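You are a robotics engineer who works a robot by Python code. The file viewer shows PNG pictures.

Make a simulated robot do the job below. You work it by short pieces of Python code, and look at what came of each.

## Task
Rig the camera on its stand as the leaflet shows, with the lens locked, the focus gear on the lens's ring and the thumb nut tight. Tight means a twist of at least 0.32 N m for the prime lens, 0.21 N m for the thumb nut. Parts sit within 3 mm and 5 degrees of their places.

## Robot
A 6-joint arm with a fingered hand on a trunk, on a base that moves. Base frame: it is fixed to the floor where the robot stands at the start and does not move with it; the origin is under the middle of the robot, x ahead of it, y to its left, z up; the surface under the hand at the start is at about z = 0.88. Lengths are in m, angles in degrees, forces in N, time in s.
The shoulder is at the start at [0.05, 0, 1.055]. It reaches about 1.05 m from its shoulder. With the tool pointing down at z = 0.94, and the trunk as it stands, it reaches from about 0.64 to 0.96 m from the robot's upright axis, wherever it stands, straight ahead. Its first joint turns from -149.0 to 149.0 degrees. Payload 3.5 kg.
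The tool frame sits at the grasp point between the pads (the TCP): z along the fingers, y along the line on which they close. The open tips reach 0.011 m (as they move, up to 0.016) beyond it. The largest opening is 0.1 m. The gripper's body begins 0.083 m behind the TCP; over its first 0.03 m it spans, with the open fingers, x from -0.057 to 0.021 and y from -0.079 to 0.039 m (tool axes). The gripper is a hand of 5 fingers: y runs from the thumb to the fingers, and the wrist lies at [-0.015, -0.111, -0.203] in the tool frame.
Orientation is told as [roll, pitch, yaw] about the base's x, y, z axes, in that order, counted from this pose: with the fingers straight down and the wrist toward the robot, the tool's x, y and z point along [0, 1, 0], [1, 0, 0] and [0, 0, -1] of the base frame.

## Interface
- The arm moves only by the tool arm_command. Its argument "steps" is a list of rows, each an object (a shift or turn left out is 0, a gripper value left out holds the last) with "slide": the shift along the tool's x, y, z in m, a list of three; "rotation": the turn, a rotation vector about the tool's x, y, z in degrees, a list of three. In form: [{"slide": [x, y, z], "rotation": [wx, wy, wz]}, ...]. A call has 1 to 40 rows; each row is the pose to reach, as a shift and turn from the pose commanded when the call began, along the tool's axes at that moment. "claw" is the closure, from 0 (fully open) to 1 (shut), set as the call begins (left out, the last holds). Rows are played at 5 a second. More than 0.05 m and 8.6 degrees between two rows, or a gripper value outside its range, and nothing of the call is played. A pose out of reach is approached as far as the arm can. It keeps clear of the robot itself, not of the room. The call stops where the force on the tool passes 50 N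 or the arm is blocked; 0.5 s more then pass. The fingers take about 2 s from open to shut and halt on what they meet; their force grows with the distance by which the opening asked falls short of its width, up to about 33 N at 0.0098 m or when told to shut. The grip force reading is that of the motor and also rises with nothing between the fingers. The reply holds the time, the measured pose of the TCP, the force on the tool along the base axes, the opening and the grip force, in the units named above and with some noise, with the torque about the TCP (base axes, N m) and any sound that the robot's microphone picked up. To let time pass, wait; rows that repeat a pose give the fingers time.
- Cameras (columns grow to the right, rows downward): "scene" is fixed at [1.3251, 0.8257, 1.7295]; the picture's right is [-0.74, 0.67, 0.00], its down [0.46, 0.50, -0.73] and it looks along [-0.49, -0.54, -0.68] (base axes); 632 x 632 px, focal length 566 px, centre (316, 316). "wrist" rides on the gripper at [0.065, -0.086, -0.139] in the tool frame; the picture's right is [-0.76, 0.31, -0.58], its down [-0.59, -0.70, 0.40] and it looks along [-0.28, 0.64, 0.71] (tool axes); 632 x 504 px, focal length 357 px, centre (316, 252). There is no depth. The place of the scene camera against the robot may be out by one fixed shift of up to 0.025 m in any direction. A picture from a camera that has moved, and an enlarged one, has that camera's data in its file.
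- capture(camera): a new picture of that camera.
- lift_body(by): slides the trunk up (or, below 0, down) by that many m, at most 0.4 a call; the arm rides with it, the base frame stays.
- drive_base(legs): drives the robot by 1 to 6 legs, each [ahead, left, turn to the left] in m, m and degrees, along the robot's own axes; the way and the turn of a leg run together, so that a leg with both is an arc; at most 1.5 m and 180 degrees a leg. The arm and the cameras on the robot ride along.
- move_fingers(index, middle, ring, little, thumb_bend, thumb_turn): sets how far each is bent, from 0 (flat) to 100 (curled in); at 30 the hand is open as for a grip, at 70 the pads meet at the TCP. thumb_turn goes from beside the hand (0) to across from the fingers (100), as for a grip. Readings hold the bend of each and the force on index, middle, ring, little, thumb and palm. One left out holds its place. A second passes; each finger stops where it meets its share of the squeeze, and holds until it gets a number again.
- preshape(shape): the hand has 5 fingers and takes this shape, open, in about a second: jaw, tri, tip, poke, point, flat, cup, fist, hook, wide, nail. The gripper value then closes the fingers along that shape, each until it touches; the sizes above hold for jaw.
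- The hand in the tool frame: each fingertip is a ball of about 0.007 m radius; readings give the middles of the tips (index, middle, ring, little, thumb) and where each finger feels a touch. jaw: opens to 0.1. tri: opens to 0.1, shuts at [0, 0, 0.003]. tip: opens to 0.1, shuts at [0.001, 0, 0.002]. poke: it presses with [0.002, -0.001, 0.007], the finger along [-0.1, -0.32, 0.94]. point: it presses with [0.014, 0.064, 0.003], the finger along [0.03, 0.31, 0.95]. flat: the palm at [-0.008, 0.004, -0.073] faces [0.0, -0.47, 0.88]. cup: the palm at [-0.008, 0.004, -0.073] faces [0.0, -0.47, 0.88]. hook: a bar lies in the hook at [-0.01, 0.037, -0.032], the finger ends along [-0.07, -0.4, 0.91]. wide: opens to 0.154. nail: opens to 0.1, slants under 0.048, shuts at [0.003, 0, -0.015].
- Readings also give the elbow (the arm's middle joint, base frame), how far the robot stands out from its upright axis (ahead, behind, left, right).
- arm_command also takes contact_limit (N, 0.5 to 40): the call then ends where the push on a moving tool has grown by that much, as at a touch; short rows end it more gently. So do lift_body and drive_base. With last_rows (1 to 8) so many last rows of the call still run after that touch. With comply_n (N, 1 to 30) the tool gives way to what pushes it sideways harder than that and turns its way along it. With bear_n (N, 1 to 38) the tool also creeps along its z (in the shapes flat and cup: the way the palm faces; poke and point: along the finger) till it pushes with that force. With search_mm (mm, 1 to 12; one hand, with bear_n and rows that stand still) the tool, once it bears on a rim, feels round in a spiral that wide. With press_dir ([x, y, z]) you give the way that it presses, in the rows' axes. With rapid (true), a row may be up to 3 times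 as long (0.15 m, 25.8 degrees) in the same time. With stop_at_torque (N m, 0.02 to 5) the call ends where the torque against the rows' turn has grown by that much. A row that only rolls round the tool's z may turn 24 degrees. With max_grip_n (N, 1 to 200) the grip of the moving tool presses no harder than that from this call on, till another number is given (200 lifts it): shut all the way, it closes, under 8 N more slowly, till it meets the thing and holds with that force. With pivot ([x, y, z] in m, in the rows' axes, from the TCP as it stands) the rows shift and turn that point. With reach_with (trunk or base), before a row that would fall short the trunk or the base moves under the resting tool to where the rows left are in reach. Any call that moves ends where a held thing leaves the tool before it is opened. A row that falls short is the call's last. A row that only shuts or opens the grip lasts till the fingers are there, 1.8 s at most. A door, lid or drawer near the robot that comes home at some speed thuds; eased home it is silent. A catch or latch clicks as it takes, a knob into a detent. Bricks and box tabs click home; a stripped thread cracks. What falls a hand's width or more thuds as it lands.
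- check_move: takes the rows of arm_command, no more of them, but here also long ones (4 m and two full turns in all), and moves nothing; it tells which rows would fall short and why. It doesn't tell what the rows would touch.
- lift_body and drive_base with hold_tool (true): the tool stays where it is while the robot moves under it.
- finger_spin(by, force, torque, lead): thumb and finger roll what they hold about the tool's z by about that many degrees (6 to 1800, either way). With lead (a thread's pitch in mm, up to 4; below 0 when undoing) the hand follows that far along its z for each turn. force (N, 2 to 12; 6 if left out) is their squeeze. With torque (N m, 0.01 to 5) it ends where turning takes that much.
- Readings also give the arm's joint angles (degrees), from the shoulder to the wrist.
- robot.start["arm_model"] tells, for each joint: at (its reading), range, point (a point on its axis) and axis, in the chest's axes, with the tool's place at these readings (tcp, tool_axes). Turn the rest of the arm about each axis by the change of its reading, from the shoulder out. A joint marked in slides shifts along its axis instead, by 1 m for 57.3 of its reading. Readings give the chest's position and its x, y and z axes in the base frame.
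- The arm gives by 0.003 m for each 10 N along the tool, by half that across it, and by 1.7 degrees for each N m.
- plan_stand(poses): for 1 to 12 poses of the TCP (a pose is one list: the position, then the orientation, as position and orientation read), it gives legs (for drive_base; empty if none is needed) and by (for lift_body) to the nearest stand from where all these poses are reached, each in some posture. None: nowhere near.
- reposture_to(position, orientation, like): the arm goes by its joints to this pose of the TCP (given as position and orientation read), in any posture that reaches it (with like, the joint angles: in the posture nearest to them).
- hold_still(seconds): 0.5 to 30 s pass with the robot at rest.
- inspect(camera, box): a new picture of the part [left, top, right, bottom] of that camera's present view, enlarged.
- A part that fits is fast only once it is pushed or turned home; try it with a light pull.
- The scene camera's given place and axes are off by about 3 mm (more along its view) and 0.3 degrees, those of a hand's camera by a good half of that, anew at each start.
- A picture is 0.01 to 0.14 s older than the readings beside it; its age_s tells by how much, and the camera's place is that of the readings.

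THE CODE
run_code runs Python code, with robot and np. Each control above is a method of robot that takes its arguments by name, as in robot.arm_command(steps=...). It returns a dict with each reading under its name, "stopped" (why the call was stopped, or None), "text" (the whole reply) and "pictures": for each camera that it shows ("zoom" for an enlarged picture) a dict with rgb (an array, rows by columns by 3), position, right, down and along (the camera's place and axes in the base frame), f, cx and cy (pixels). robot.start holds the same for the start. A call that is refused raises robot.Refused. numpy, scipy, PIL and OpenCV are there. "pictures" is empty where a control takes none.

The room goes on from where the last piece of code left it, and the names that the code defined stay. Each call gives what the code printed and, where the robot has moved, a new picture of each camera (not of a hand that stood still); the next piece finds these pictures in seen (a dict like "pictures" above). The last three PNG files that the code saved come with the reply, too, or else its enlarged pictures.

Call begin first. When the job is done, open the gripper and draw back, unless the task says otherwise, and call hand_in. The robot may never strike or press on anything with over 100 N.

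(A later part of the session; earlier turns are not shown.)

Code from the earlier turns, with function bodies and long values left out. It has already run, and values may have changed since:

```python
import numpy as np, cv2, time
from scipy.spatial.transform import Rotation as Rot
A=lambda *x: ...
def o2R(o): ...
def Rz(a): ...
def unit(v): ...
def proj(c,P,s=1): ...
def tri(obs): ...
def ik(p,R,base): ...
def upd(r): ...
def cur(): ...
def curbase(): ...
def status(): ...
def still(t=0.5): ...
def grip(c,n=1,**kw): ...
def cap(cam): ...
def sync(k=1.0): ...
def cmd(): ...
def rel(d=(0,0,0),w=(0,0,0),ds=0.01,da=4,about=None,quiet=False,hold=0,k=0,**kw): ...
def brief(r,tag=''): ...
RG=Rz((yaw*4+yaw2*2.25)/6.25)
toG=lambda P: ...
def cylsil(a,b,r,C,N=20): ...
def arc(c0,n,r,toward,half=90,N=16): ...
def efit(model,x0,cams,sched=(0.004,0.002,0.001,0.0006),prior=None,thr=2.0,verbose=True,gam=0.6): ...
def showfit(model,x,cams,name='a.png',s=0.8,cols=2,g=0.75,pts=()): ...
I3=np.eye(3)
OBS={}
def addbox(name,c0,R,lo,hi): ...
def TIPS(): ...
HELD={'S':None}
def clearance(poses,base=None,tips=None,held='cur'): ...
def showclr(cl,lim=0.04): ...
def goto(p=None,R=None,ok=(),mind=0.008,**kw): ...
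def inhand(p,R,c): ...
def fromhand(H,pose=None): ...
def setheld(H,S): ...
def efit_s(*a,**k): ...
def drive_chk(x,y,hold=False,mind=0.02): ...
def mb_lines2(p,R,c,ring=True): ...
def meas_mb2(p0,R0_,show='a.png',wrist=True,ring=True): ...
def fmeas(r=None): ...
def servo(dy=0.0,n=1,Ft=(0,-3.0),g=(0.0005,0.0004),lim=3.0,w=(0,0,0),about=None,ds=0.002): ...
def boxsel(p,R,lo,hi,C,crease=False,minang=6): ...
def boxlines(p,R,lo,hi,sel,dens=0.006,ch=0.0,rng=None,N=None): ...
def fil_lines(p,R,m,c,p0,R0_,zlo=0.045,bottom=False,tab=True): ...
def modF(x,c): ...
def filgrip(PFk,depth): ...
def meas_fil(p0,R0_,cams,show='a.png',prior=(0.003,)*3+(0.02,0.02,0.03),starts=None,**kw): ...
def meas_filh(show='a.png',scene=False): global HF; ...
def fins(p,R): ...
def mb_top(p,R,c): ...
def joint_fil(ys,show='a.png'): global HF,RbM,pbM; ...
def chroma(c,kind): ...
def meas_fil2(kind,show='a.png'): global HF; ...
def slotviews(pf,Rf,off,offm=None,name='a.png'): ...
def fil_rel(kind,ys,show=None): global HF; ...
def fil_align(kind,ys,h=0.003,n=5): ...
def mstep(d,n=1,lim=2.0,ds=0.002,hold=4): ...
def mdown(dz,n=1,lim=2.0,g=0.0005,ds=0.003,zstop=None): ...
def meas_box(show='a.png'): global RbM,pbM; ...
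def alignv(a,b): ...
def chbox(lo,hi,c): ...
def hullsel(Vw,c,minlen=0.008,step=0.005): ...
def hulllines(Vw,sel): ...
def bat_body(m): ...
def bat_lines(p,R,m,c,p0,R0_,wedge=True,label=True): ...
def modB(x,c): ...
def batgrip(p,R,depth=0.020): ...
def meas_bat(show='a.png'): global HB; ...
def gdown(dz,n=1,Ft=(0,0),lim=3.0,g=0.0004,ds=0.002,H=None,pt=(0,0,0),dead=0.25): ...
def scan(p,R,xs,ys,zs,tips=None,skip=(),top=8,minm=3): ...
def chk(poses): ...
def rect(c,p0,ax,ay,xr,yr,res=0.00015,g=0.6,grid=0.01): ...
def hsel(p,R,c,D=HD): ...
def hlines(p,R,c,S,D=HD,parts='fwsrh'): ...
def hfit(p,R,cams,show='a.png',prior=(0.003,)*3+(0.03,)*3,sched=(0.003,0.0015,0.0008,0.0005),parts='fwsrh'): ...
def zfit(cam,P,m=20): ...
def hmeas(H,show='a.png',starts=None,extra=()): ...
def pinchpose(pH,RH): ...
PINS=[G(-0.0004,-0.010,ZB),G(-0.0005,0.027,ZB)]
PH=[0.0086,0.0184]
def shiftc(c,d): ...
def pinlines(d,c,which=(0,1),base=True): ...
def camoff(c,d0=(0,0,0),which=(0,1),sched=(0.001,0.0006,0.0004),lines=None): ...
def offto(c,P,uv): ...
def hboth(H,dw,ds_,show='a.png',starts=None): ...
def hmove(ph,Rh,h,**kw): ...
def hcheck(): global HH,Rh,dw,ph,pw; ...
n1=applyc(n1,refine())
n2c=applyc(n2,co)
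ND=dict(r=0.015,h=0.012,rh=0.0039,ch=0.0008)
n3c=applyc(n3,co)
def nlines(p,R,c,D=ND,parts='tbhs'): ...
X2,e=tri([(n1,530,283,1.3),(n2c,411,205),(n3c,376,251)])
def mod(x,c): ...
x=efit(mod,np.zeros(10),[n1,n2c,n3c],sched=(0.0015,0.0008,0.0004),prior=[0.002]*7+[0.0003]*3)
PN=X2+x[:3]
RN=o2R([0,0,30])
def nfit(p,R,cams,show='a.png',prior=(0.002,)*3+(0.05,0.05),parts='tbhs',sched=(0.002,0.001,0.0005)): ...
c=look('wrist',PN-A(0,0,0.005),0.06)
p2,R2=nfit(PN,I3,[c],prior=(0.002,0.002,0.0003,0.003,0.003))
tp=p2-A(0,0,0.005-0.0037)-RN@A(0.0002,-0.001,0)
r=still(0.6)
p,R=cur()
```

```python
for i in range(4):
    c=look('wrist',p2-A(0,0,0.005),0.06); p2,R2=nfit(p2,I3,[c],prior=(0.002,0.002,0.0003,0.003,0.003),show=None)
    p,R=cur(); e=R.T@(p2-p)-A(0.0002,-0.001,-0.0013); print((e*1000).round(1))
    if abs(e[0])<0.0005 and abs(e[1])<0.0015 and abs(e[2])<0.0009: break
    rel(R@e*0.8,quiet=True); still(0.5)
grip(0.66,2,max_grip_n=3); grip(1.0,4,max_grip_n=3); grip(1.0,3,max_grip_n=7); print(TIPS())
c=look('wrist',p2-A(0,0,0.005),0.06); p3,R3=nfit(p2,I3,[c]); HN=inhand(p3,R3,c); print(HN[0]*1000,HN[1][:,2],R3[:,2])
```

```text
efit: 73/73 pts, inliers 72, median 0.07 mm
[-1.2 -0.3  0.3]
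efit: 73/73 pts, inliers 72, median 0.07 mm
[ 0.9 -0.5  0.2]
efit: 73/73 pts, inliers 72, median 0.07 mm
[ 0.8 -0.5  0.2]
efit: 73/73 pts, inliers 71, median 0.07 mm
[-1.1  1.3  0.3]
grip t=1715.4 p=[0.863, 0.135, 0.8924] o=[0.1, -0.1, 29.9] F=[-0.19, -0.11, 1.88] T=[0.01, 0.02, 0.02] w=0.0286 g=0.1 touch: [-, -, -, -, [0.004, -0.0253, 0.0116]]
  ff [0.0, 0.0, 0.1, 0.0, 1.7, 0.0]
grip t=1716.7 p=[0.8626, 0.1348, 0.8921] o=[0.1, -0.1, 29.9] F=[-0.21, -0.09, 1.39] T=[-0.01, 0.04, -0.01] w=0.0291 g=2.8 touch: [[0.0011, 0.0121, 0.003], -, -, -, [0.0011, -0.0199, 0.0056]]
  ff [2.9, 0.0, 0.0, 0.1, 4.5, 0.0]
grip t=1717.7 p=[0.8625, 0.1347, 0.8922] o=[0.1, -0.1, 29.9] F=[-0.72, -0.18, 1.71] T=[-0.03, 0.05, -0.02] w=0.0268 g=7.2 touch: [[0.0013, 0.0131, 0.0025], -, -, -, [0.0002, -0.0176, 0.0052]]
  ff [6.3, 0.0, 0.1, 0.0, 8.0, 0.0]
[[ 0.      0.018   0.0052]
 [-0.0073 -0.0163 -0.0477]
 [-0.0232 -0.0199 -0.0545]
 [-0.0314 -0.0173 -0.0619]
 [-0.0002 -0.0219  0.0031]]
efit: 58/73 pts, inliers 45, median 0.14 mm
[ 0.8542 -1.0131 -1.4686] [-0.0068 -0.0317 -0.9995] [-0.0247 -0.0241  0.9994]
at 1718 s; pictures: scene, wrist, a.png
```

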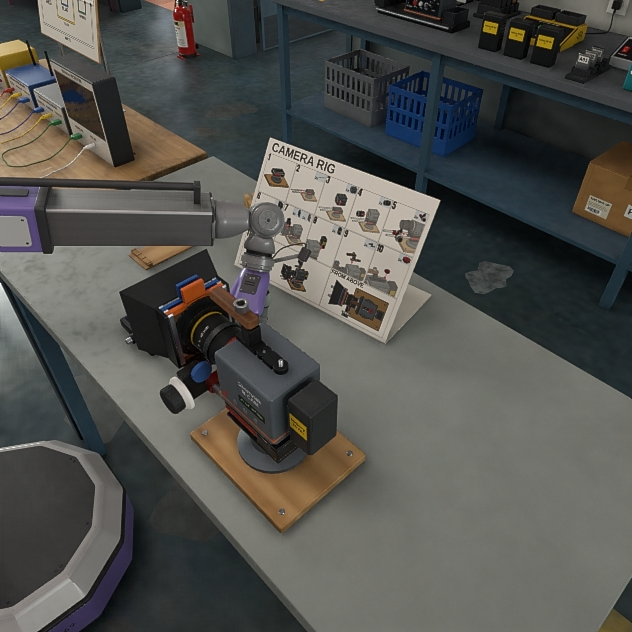

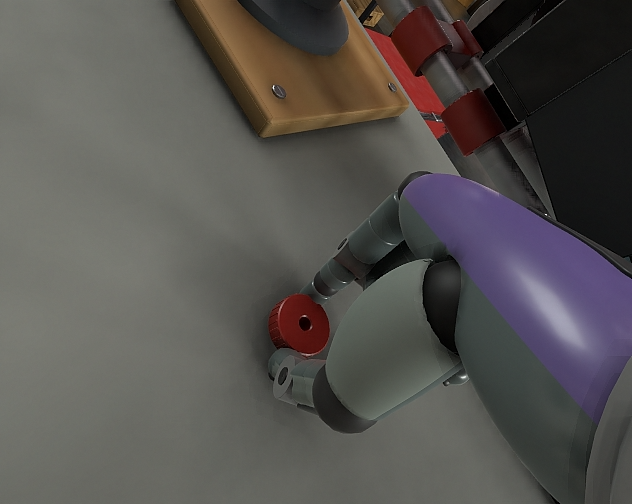

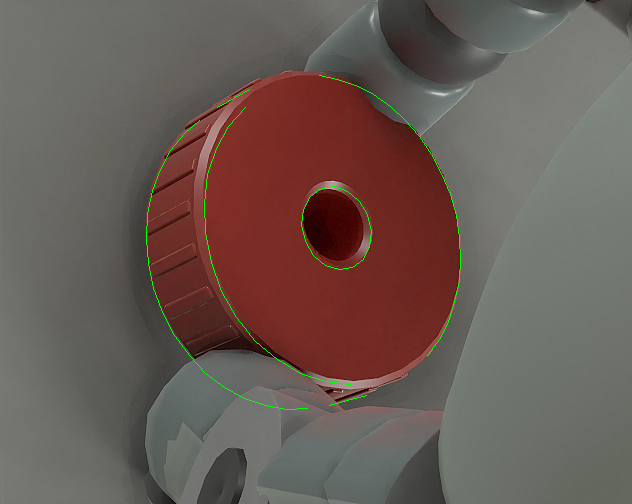

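```python
rel((0,0,0.008),ds=0.002); r=still(1.0); brief(r); print(TIPS()[[0,4]])
def nlines2(p,R,c,Rt,D=ND):
    # the arcs that the fingers leave free, chosen in tool axes
    C=c['position']; u=R[:,2]; L=[]; d=lambda a:Rt@A(np.cos(np.radians(a)),np.sin(np.radians(a)),0)
    L.append(circle(p,u,D['rh'],16))
    L.append(arc(p-u*0.0008,u,0.0032,p-C,80,8))
    L.append(arc(p,u,D['r']-D['ch'],d(165),40,10))
    L.append(arc(p,u,D['r']-D['ch'],d(-15),60,14))
    L.append(arc(p-u*(D['h']-D['ch']),u,D['r'],d(-15),35,10))
    L+=[l for l in cylsil(p-u*0.002,p-u*(D['h']-0.002),D['r']+0.0002,C,4) if (l[0]-p)@Rt[:,0]>0]
    return L
def nmeas(H,show='a.png'):
    p,R=fromhand(H); c=look('wrist',p-R[:,2]*0.005,0.06); p,R=fromhand(H,c['tcp']); Rt=c['tcp'][1]; best=None
    for dx,dy in ((0,0),(0.0008,0),(-0.0008,0),(0,0.0008),(0,-0.0008),(0.0015,0),(-0.0015,0),(0,0.0015),(0,-0.0015)):
        ps=p+Rt@A(dx,dy,0)
        def pose(x,ps=ps): return ps+x[:3],Rot.from_rotvec(R@A(x[3],x[4],0)).as_matrix()@R
        m=lambda x,k,pose=pose:nlines2(*pose(x),k,Rt)
        x,n,N=efit_s(m,np.zeros(5),[c],sched=(0.001,0.0006,0.0004),prior=[0.001]*3+[0.05]*2)
        if best is None or n>best[0]: best=(n,N,pose(x),m,x)
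        if n>0.9*N: break
    if show: showfit(best[3],best[4],[c],show,s=1,g=0.7,cols=1)
    H2=inhand(*best[2],c); u=H2[1][:,2]; print(f'  nut {best[0]}/{best[1]} in hand',(H2[0]*1000).round(2),'tilt (tool x,y) deg',np.degrees(u[:2]).round(1)); return H2
HN=nmeas(HN)
```

```text
rel t=1718.8 p=[0.8629, 0.1347, 0.8995] o=[0.0, -0.2, 29.9] F=[0.7, 0.6, -1.1] T=[0.02, 0.02, 0.0] w=0.0268 g=6.9 touch: [[0.0005, 0.0134, 0.0036], -, -, -, [-0.0006, -0.0168, 0.0029]]
 t=1719.8 p=[0.8627, 0.1348, 0.8995] o=[0.0, -0.1, 29.9] F=[-0.03, -0.04, -0.29] T=[-0.01, -0.03, -0.02] w=0.0268 g=6.5 touch: [[0.0015, 0.0126, 0.003], -, -, -, [-0.0001, -0.0159, 0.0031]]
[[ 0.      0.018   0.0052]
 [-0.0002 -0.0219  0.0031]]
  nut 63/63 in hand [ 1.58 -1.23 -1.54] tilt (tool x,y) deg [1.6 0.5]
at 1720 s; pictures: scene, wrist, a.png
```

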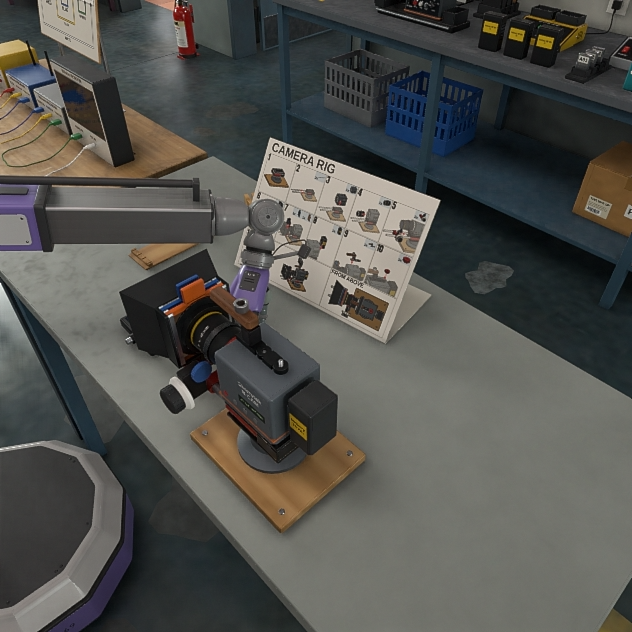

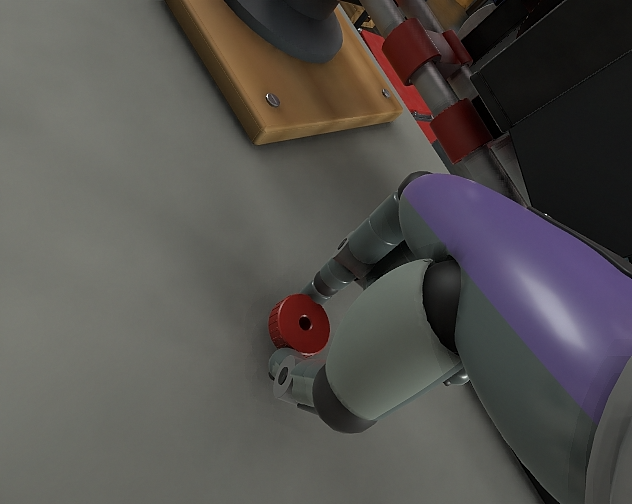

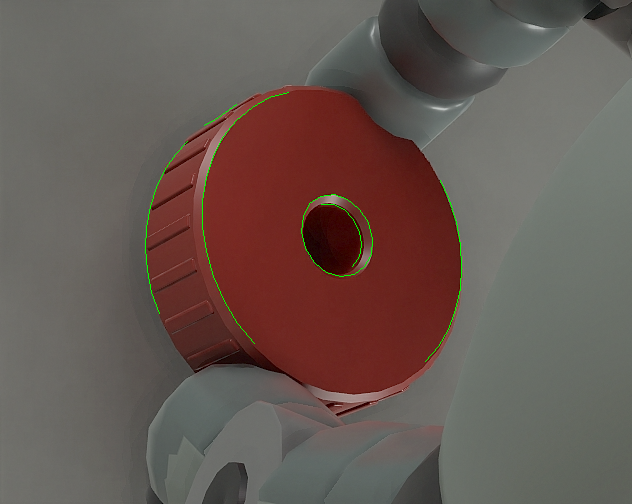

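```python
OBS.pop('nut',None); setheld(HN,A([[0,0,-0.006,0.016]]))
goto(A(0.855,0.128,0.97),RN,ok=('table',),ds=0.012)
goto(A(0.84,0.03,1.10),o2R([0,0,80]),ds=0.02)
goto(A(0.84,-0.10,1.25),o2R([0,0,140]),ds=0.02)
HN=nmeas(HN,None)
drive_chk(1.76,-0.2); print(cur()[0])
goto(A(1.12,-0.16,1.25),o2R([0,0,181.6]),ds=0.02)
drive_chk(1.76,0.36); print(status(),cur()[0]); HN=nmeas(HN)
```

```text
goto t=1721.7 p=[0.8542, 0.1278, 0.9708] o=[0.1, -0.1, 29.9] F=[-0.4, 0.0, 0.5] T=[0.02, -0.01, -0.01] w=0.0268 g=6.7 touch: [[0.001, 0.0128, 0.0032], -, -, -, [0.0002, -0.0159, 0.0032]]
goto t=1724.3 p=[0.8393, 0.0294, 1.0997] o=[-0.2, 0.1, 79.9] F=[-0.2, 0.5, 0.2] T=[0.0, -0.01, 0.01] w=0.0242 g=6.9 touch: [[0.001, 0.0131, 0.0037], -, -, -, [0.0, -0.0161, 0.0034]]
goto t=1727.6 p=[0.8397, -0.0999, 1.2501] o=[0.3, 0.1, 139.9] F=[-1.2, 0.2, 0.2] T=[-0.03, 0.02, 0.01] w=0.0242 g=6.7 touch: [[0.0011, 0.0134, 0.0038], -, -, -, [0.0, -0.0161, 0.0024]]
  nut 62/63 in hand [ 2.   -2.21 -3.17] tilt (tool x,y) deg [1.4 0.2]
  drive clr {}
drive t=1729.8 p=[1.1377, 0.0004, 1.2515] o=[-0.2, 0.0, 140.0] F=[-1.1, 0.2, 0.2] T=[-0.01, 0.0, 0.01] w=0.0242 g=6.8 touch: [[0.0011, 0.0121, 0.0041], -, -, -, [0.0001, -0.0158, 0.0034]]
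  base [  1.7558  -0.1971 179.7      1.2106]
[1.1377 0.0004 1.2515]
goto t=1732.9 p=[1.1204, -0.1602, 1.2508] o=[0.0, -0.1, -178.7] F=[0.8, 0.8, 0.0] T=[-0.01, 0.02, -0.03] w=0.0242 g=6.6 touch: [[0.0004, 0.0131, 0.0043], -, -, -, [-0.0002, -0.016, 0.0024]]
  drive clr {}
drive t=1736.2 p=[1.1261, 0.3955, 1.2498] o=[0.0, -0.1, -178.8] F=[0.6, 0.4, -0.8] T=[-0.01, -0.01, 0.02] w=0.0242 g=6.8 touch: [[0.0007, 0.0132, 0.0039], -, -, -, [0.0005, -0.0164, 0.0032]]
  base [  1.7665   0.3573 179.2      1.2111]
q [6.3, 116.9, 0.0, 3.1, 5.0, -80.1, -7.2] base [  1.7665   0.3573 179.2      1.2111] ff [6.1, 0.0, 0.0, 0.0, 6.1, 0.0] bend [60.0, 100.0, 100.0, 100.0, 59.0, 100.0] tip
None [1.1261 0.3955 1.2498]
  nut 59/63 in hand [ 1.2  -2.3  -0.78] tilt (tool x,y) deg [ 1.2 -0. ]
at 1736 s; pictures: scene, wrist, a.png
```

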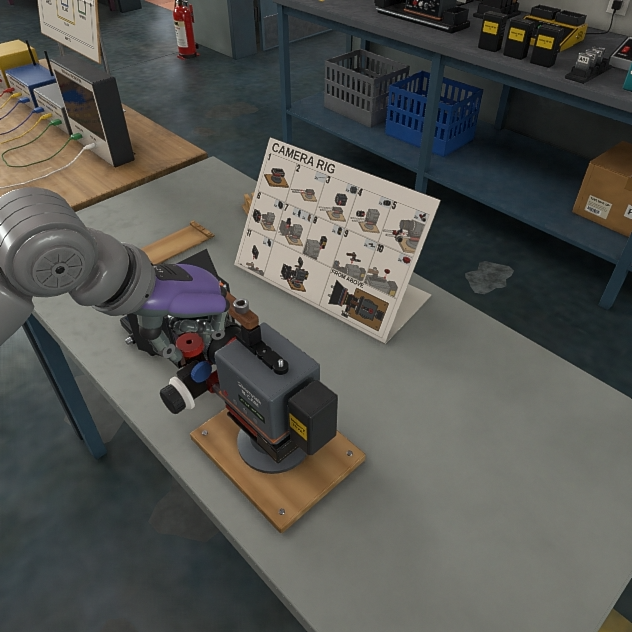

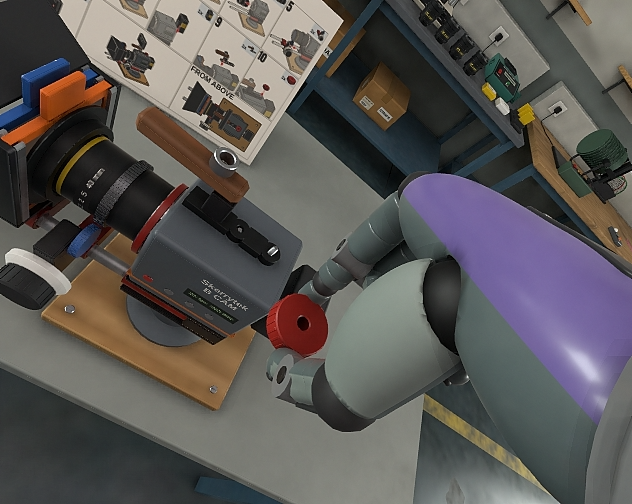

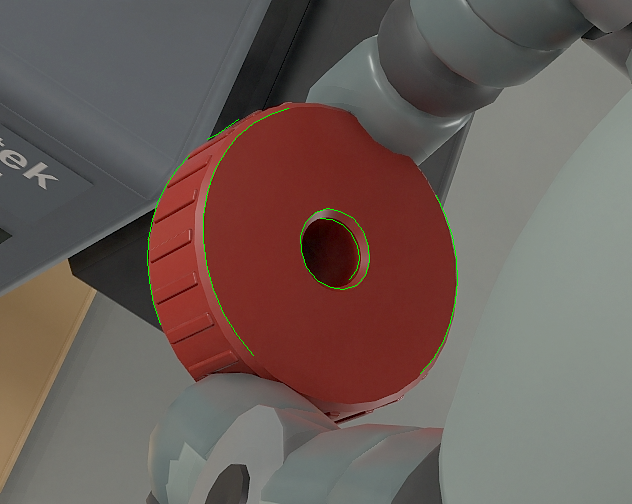

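```python
RS=o2R([0,0,181.6]); ST_TOP=PINS[1]+A(0,0,PH[1]); print(ST_TOP)
def nutto(h,dw=np.zeros(3)): return ST_TOP+dw+A(0,0,h+0.015)-RS@(HN[0]-HN[1][:,2]*0.015+A(0,0,-0.015))
print(showclr(clearance([(nutto(-0.009),RS)],held=None)))
goto(nutto(0.06),RS,ds=0.02); goto(nutto(0.02),RS,ds=0.01); still(0.7)
cw=look('wrist',ST_TOP+A(0,0,0.012),0.09,'a.png'); cs=look('scene',ST_TOP+A(0,0,0.012),0.09,'b.png')
```

```text
[1.0016 0.3943 1.1254]
{'hfoot': (5, 'finger0'), 'pins': (7, 'finger0'), 'body': (11, 'finger0'), 'battery': (33, 'finger4')}
goto t=1738.3 p=[0.9992, 0.3944, 1.1996] o=[0.1, 0.1, -178.2] F=[-0.2, 0.5, -0.4] T=[-0.03, -0.03, 0.01] w=0.0242 g=6.7 touch: [[0.0003, 0.0134, 0.0041], -, -, -, [-0.0003, -0.0156, 0.0025]]
goto t=1740.0 p=[0.9997, 0.395, 1.1605] o=[0.0, 0.0, -178.3] F=[0.3, 0.9, 0.0] T=[-0.03, 0.0, 0.0] w=0.0242 g=7.2 touch: [[0.001, 0.0132, 0.0033], -, -, -, [0.0001, -0.0156, 0.0026]]
at 1741 s; pictures: scene, wrist, a.png, b.png
```

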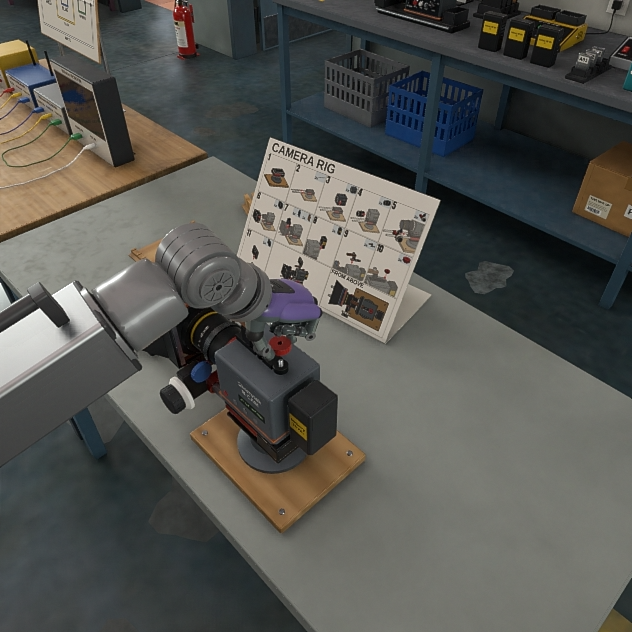

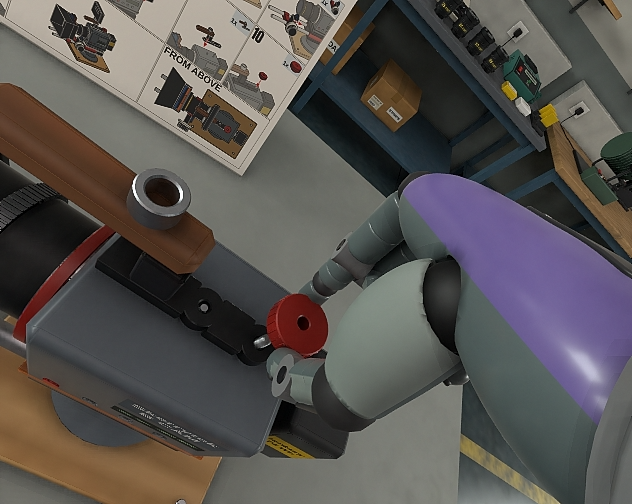

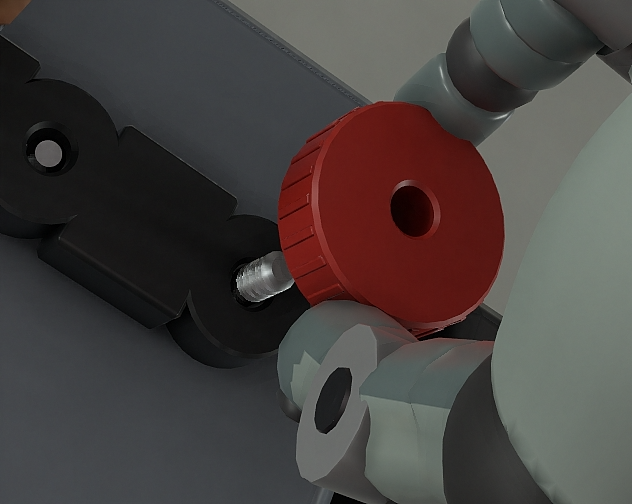

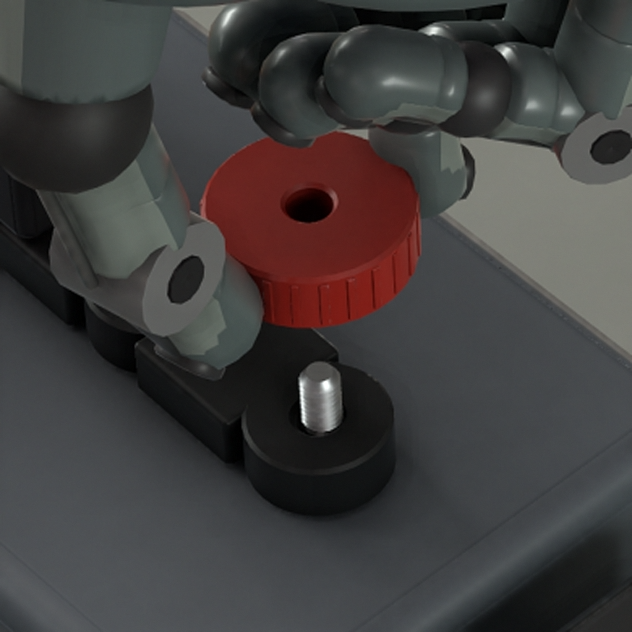

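```python
Xs,e=tri([(cw,281,264),(cs,321,370)]); Xn,e2=tri([(cw,415.5,208.5),(cs,309.5,202)]); print((toG(Xs)*1000).round(2),e,(toG(Xn)*1000).round(2),e2,(RG.T@(Xn-Xs)*1000).round(2))
dwn=offto(cw,ST_TOP,(281,264)); dsn=offto(cs,ST_TOP,(321,370)); print(dwn*1000,dsn*1000, offto(cw,PINS[0]+A(0,0,PH[0]),(48,153))*1000)
def nlines3(p,R,c):
    C=c['position']; u=R[:,2]
    return [circle(p,u,ND['rh'],14),arc(p-u*0.0008,u,0.0032,p-C,80,8),arc(p,u,ND['r']-ND['ch'],Rz(35)@(C-p),65,16),arc(p-u*(ND['h']-ND['ch']),u,ND['r'],Rz(25)@(C-p),50,14)]
def nboth(H,show='a.png'):
    p,R=fromhand(H); kw=look('wrist',p-R[:,2]*0.008,0.07); ks=look('scene',p-R[:,2]*0.008,0.07); p,R=fromhand(H,kw['tcp']); Rt=kw['tcp'][1]; best=None
    cams=[shiftc(kw,dwn),shiftc(ks,dsn)]
    for d in [(0,0,0)]+[s*0.001*A(v) for s in (1,-1,2,-2) for v in I3]:
        ps=p-dwn+A(d)
        def pose(x,ps=ps): return ps+x[:3],Rot.from_rotvec(R@A(x[3],x[4],0)).as_matrix()@R
        m=lambda x,k,pose=pose:(nlines2(*pose(x),k,Rt) if k['cam']=='wrist' else nlines3(*pose(x),k))
        x,n,N=efit_s(m,np.zeros(5),cams,sched=(0.0012,0.0007,0.0004),prior=[0.002]*3+[0.05]*2)
        if best is None or n>best[0]: best=(n,N,pose(x),m,x)
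        if n>0.85*N: break
    if show: showfit(best[3],best[4],cams,show,s=1,g=0.7,cols=2)
    p2,R2=best[2]; u=R2[:,2]; b=p2-u*0.015
    print(f'  nut {best[0]}/{best[1]} bottom vs stud tip',(RG.T@(b-ST_TOP)*1000).round(2),'tilt G',np.degrees(RG.T@u)[:2].round(1)); return inhand(p2+dwn,R2,kw),p2,R2
HN,pn,Rn=nboth(HN)
```

```text
[  -1.11   27.04 1125.99] [0.39, 0.39] [  -0.46   27.8  1161.57] [0.44, 0.44] [ 0.65  0.76 35.58]
[-1.0567  0.1099  0.561 ] [-0.347  -0.1032  0.2656] [-0.5949  0.5526  0.3451]
  nut 108/116 bottom vs stud tip [ 0.43  0.89 20.61] tilt G [ 1.2 -0.3]
at 1741 s; pictures: a.png
```

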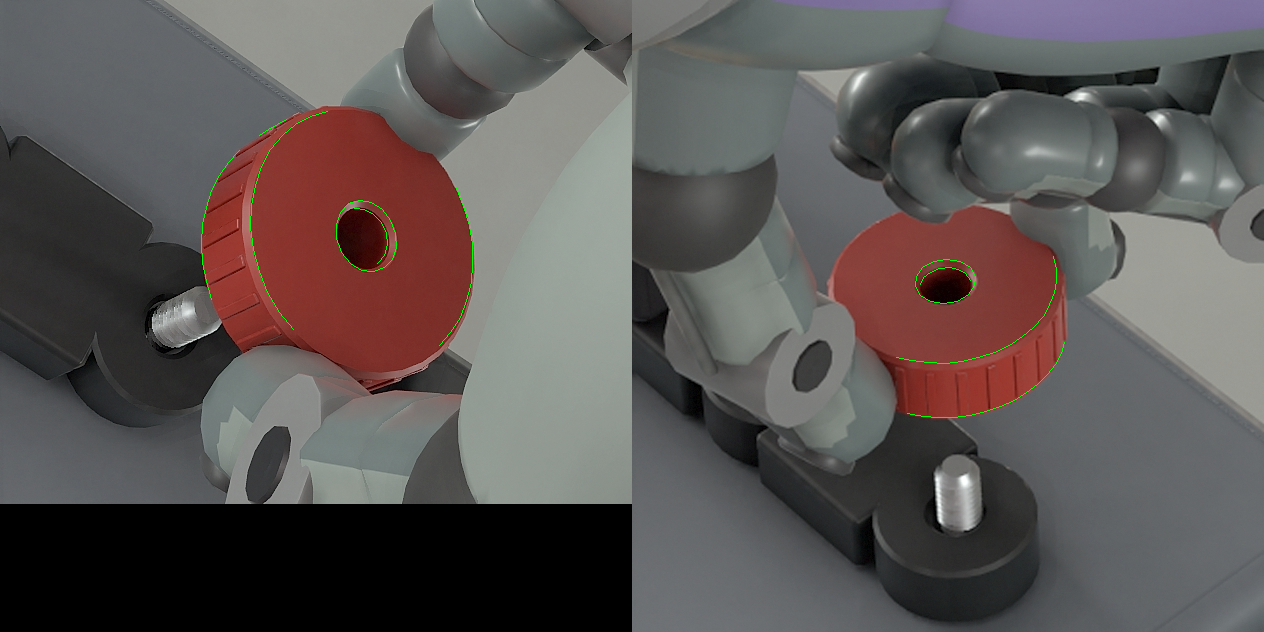

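```python
PT=PINS[0]+A(0,0,PH[0])
def pinref(d0):
    k=look('wrist',PT+d0,0.03); u,v=proj(k,PT+d0); g=k['rgb'].astype(float).mean(2); yy,xx=np.mgrid[:g.shape[0],:g.shape[1]]
    sc=k['f']/((PT-k['position'])@k['along']); m=(np.hypot(xx-u,yy-v)<0.005*sc)&(g>55)
    from scipy import ndimage as ndi
    m=ndi.binary_opening(m,iterations=3); lab,n=ndi.label(m); i=1+np.argmax(ndi.sum(m,lab,range(1,n+1))); v2,u2=ndi.center_of_mass(lab==i)
    return offto(k,PT,(u2+.5,v2+.5)),np.sqrt((lab==i).sum()/np.pi)/sc*1000
dp,rr=pinref(dwn); print(dp*1000,rr); DD=dwn-dp
def ncheck():
    global dwn,dp,HN,pn,Rn
    dp,rr=pinref(dp); dwn=dp+DD; print('  dw',(dwn*1000).round(2),round(rr,2)); HN,pn,Rn=nboth(HN)
def nmove(h,k=1.0):
    b=pn-Rn[:,2]*0.015; d=ST_TOP+A(0,0,h)-b; p,R=cur(); pc,Rc=cmd(); return rel((d+p-pc)*A(k,k,1),ds=0.004,quiet=True)
nmove(0.004); still(0.6); ncheck()
```

```text
[-0.553   0.6722  0.3418] 1.9890223618772824
  dw [-0.77 -0.42  0.37] 2.09
  nut 105/116 bottom vs stud tip [-0.93  0.15  4.26] tilt G [ 1.4 -0.1]
at 1743 s; pictures: scene, wrist, a.png
```

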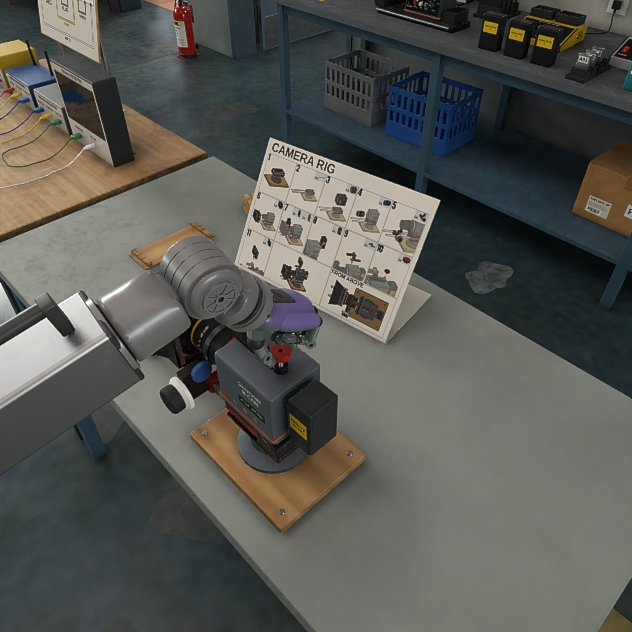

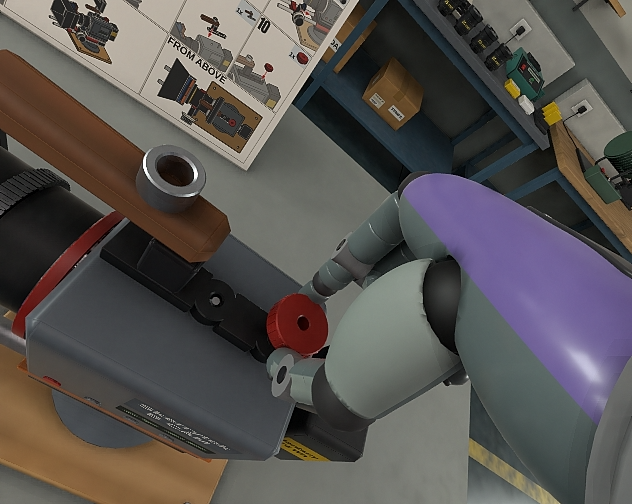

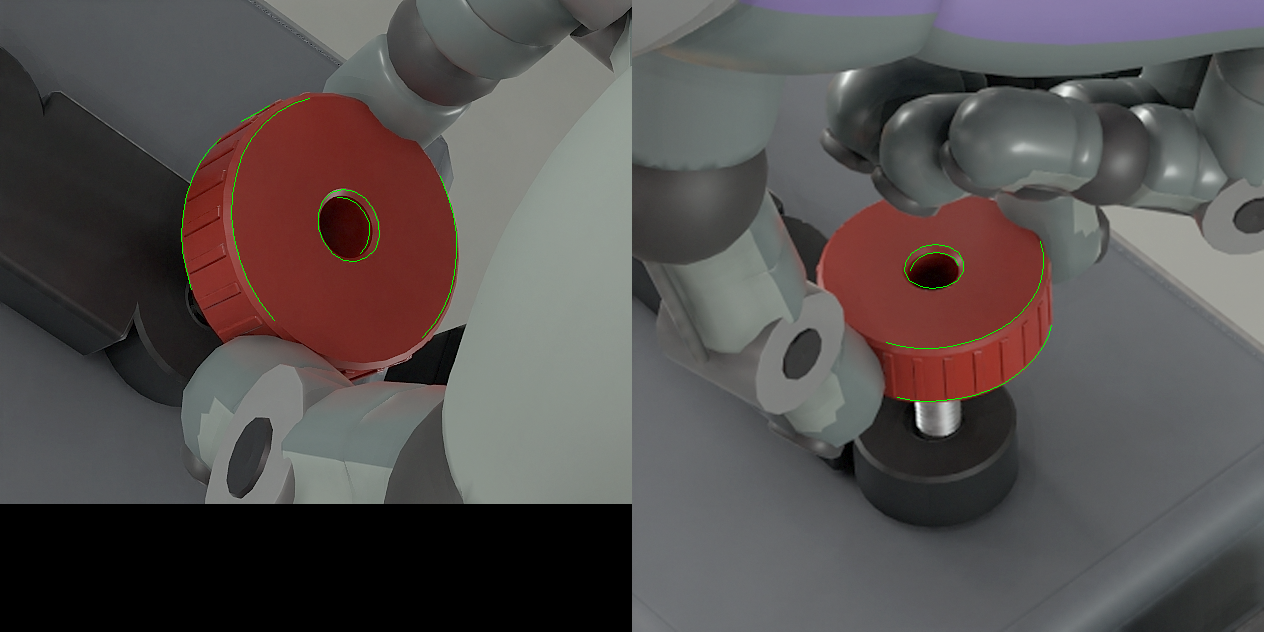

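```python
F0=A(still(1)['mean force']); print(F0)
nmove(0.0012,0.7); still(0.6); ncheck()
for i in range(7):
    b=pn-Rn[:,2]*0.015; e=RG.T@(ST_TOP-b)
    rel(RG@A(e[0]*0.4,e[1]*0.4,-0.0012),quiet=True); r=still(0.8); dF=RG.T@(A(r['mean force'])-F0); print('dF',dF.round(1),r['text'].count('heard')); ncheck()
    if dF[2]>1.5: break
```

```text
[-0.01  0.08 -0.36]
  dw [-1.02 -1.34  0.37] 2.08
  nut 109/116 bottom vs stud tip [-0.51  0.7   0.24] tilt G [0.9 0.2]
dF [ 0.3 -0.1  0.4] 0
  dw [ 0.38 -1.2  -0.33] 2.07
  nut 107/116 bottom vs stud tip [-0.2   0.17 -0.81] tilt G [1. 0.]
dF [0.3 0.1 0.2] 0
  dw [ 0.42 -1.43 -0.39] 2.1
  nut 99/116 bottom vs stud tip [-0.35  0.37 -1.5 ] tilt G [1.3 0.6]
dF [ 0.6  0.2 -0. ] 0
  dw [ 0.25 -0.58 -0.18] 2.08
  nut 108/116 bottom vs stud tip [-0.04  0.34 -2.71] tilt G [ 1.5 -0.8]
dF [ 0.1  1.2 -0.2] 0
  dw [0.21 0.6  0.03] 2.09
  nut 106/116 bottom vs stud tip [ 0.1   0.42 -4.52] tilt G [1.5 0.4]
dF [1.  0.3 1.6] 0
  dw [0.14 0.61 0.06] 2.08
  nut 105/116 bottom vs stud tip [ 0.09  0.42 -4.56] tilt G [1.5 0.4]
at 1752 s; pictures: scene, wrist, a.png
```

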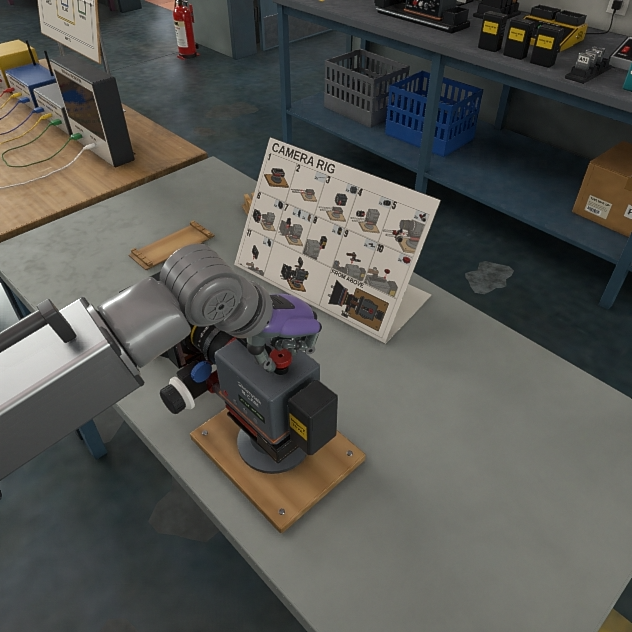

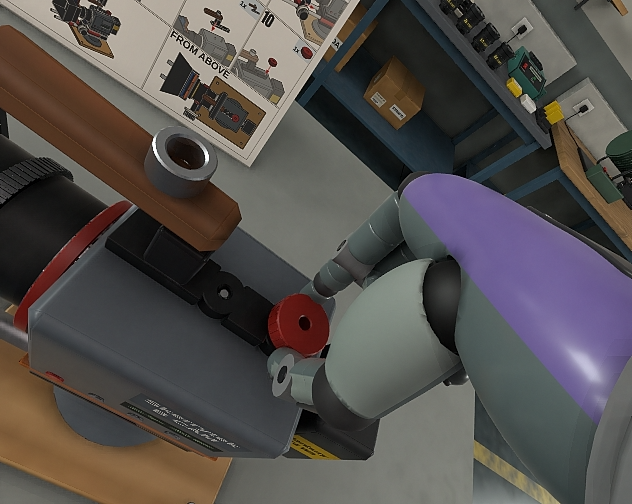

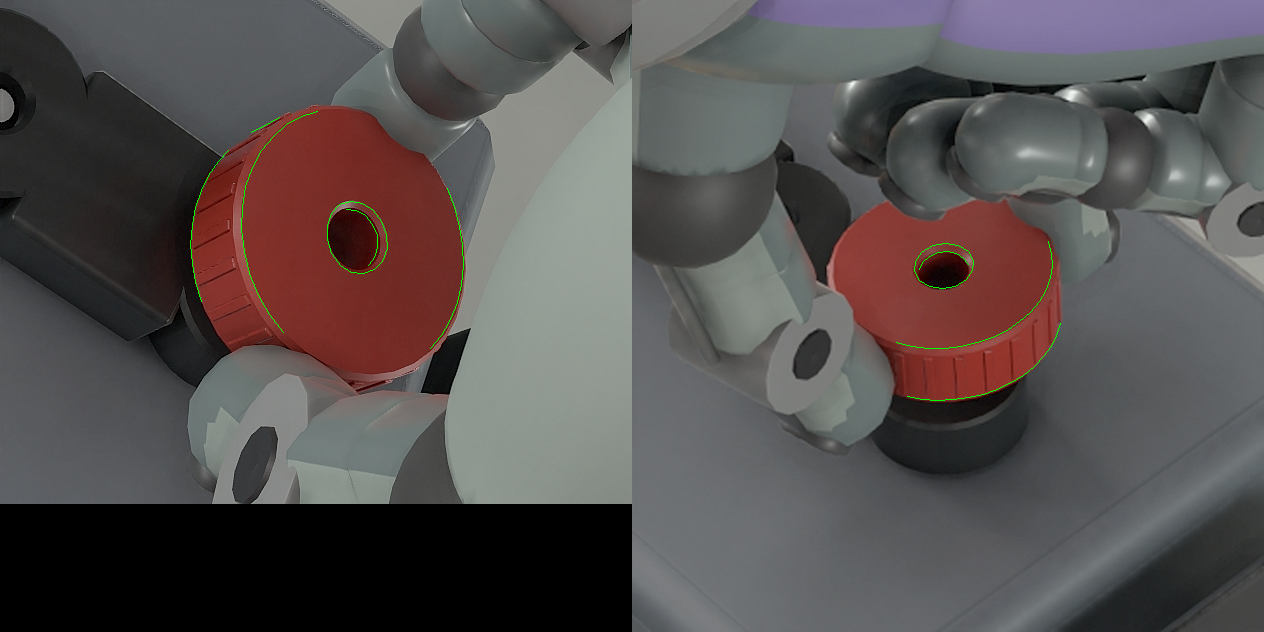

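```python
r=upd(robot.finger_spin(by=360,lead=1.0,torque=0.1,force=6)); sync(); brief(r,'spin'); print(r['text'][-600:]); print(TIPS()[[0,4]])
HELD['S']=None
still(0.5); HN=inhand(pn+dwn-A(0,0,0.001),Rn,cap('wrist')); ncheck()
```

```text
spin t=1772.1 p=[0.9987, 0.3941, 1.1327] o=[-0.1, 0.1, -178.4] F=[0.3, 0.4, 0.1] T=[-0.02, 0.01, -0.03] w=0.0305 g=0.1 fingers rolled: 360.0 | strokes: 10
.0, 57.0, 100.0]
finger forces: [0.1, 0.0, 0.1, 0.1, 0.0, 0.0]
fingertips: [[0.0052, 0.0214, 0.0037], [-0.0073, -0.0131, -0.038], [-0.023, -0.0177, -0.0449], [-0.0335, -0.0163, -0.0544], [-0.0037, -0.0247, 0.003]]
joint angles: [4.7, 101.7, 0.0, 7.9, 4.7, -65.1, -7.6]
elbow: [1.2072, 0.4033, 1.3168]
trunk travel left (down, up): [-0.706, 0.004]
robot x, y, heading: [1.7666, 0.3571, 179.2]
stands out: [0.806, 0.332, 0.31, 0.31]
chest position: [1.7612, 0.3569, 1.2111]
chest axes: [[-0.9999, 0.0102, -0.0009], [-0.0102, -0.9999, -0.0006], [-0.0009, -0.0005, 1.0]]
fingers rolled: 360.0
strokes: 10
[[ 0.0052  0.0214  0.0037]
 [-0.0037 -0.0247  0.003 ]]
  dw [-0.43 -0.62  0.17] 2.06
  nut 93/116 bottom vs stud tip [ 0.    0.47 -5.72] tilt G [2.  0.5]
at 1773 s; pictures: scene, wrist, a.png
```

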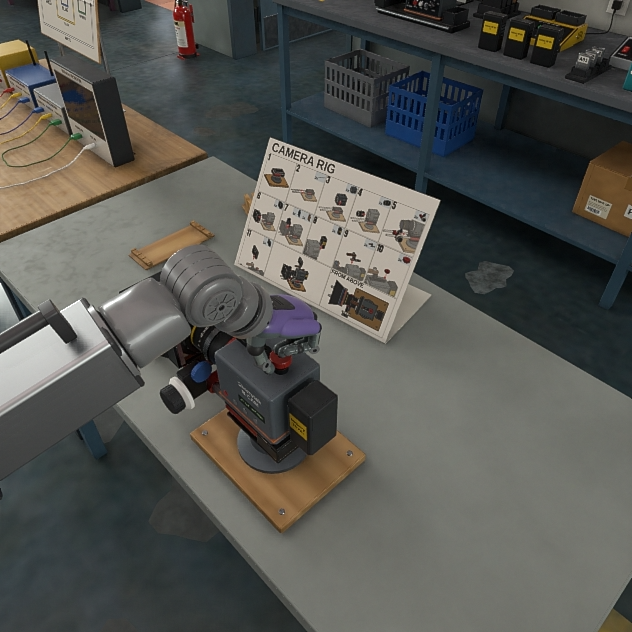

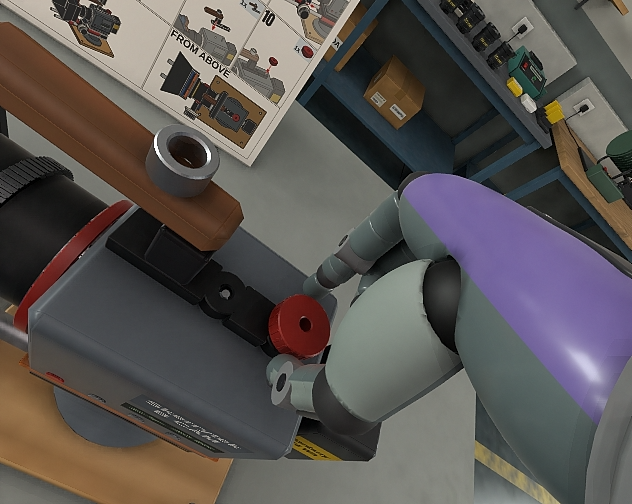

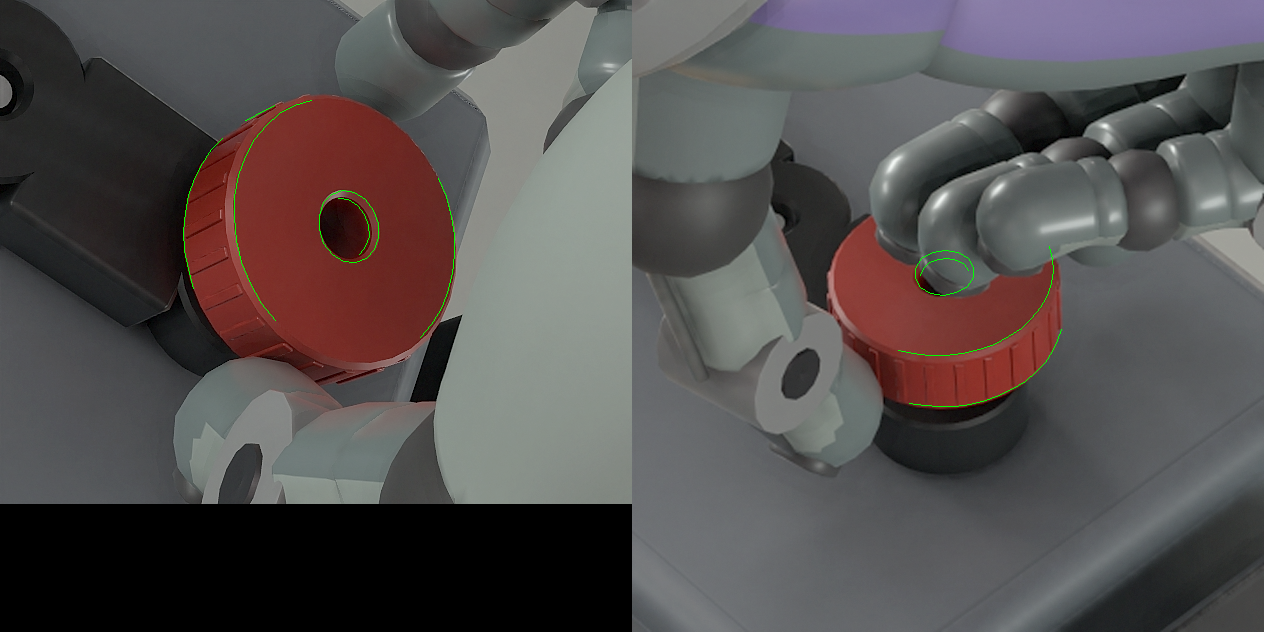

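```python
def spin(by,torque,force=6,lead=1.0):
    global HN
    r=upd(robot.finger_spin(by=by,lead=lead,torque=torque,force=force)); sync(); brief(r,'spin'); still(0.5)
    HN=inhand(pn+dwn-A(0,0,0.0005*by/360),Rn,cap('wrist')); ncheck(); return r
r=spin(720,0.1)
```

```text
spin t=1814.6 p=[0.9995, 0.3936, 1.1313] o=[-0.1, 0.1, -178.4] F=[0.31, 0.38, 0.05] T=[-0.02, -0.01, 0.03] w=0.032 g=0.0 fingers rolled: 720.0 | strokes: 20
  dw [ 0.21 -1.14 -0.26] 2.05
  nut 95/116 bottom vs stud tip [ 0.05  0.41 -8.56] tilt G [1.4 0.3]
at 1815 s; pictures: scene, wrist, a.png
```

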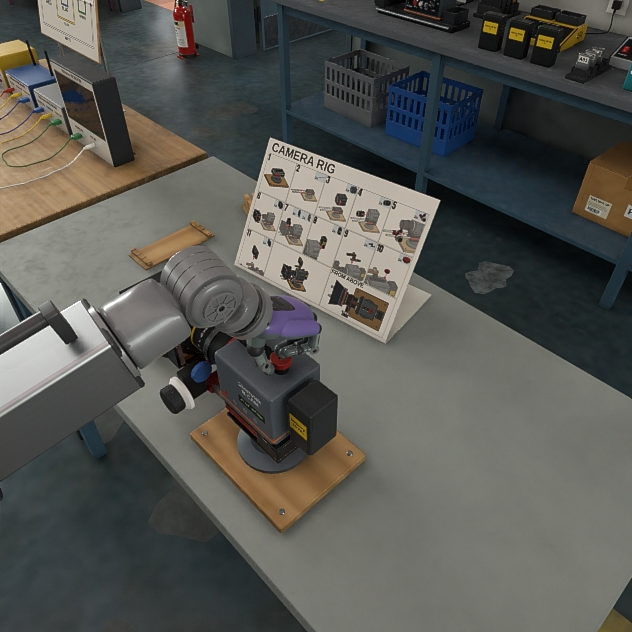

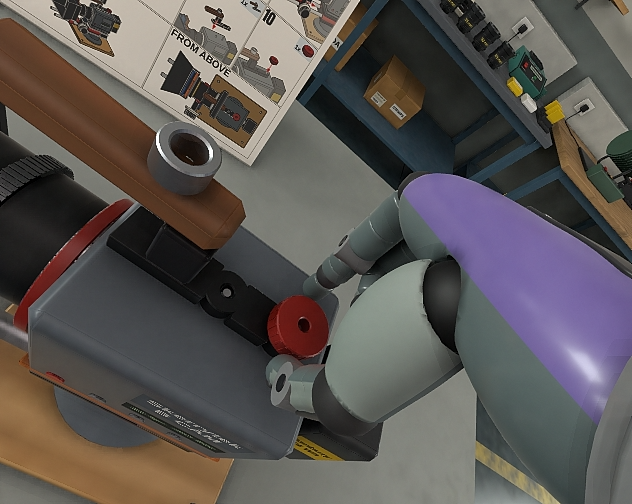

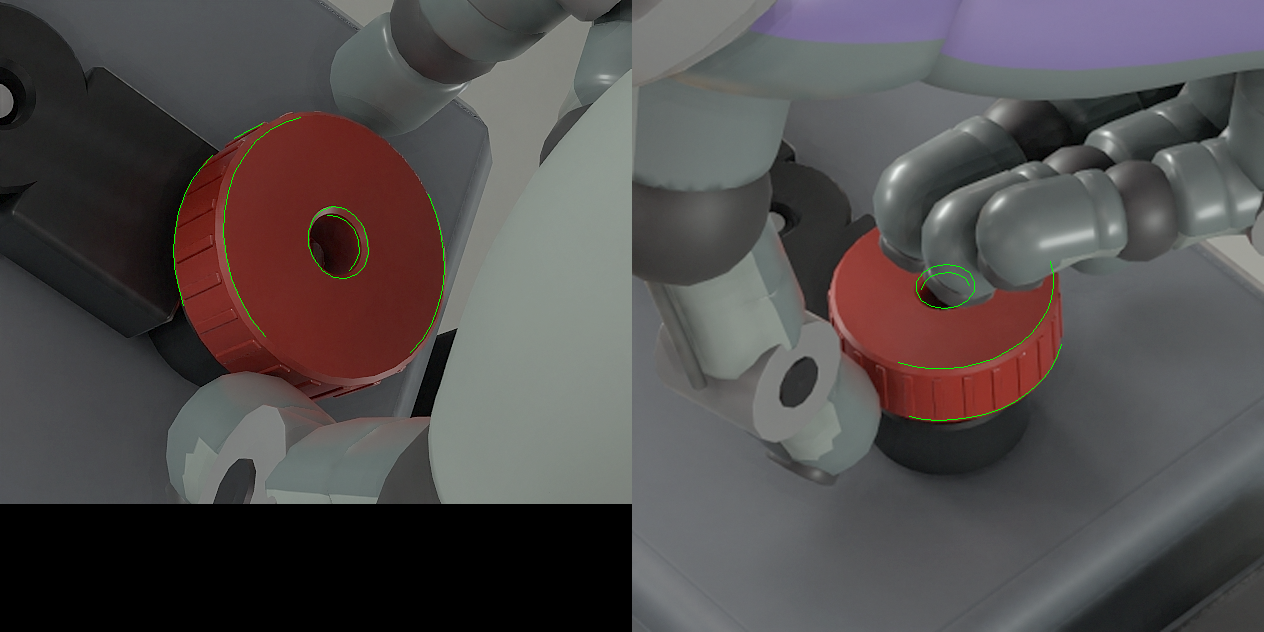

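```python
r=spin(300,0.1,force=8,lead=1.25)
```

```text
spin t=1822.3 p=[0.9994, 0.3933, 1.1309] o=[-0.1, 0.1, -178.4] F=[0.43, 0.87, 0.0] T=[-0.02, -0.04, -0.02] w=0.038 g=0.0 fingers rolled: 68.0 | strokes: 2 | stopped: the twist at the wrist rose to the torque asked for
  dw [ 0.21 -1.19 -0.27] 2.07
  nut 98/116 bottom vs stud tip [ 0.12  0.48 -8.62] tilt G [1.3 0.1]
at 1823 s; pictures: scene, wrist, a.png
```

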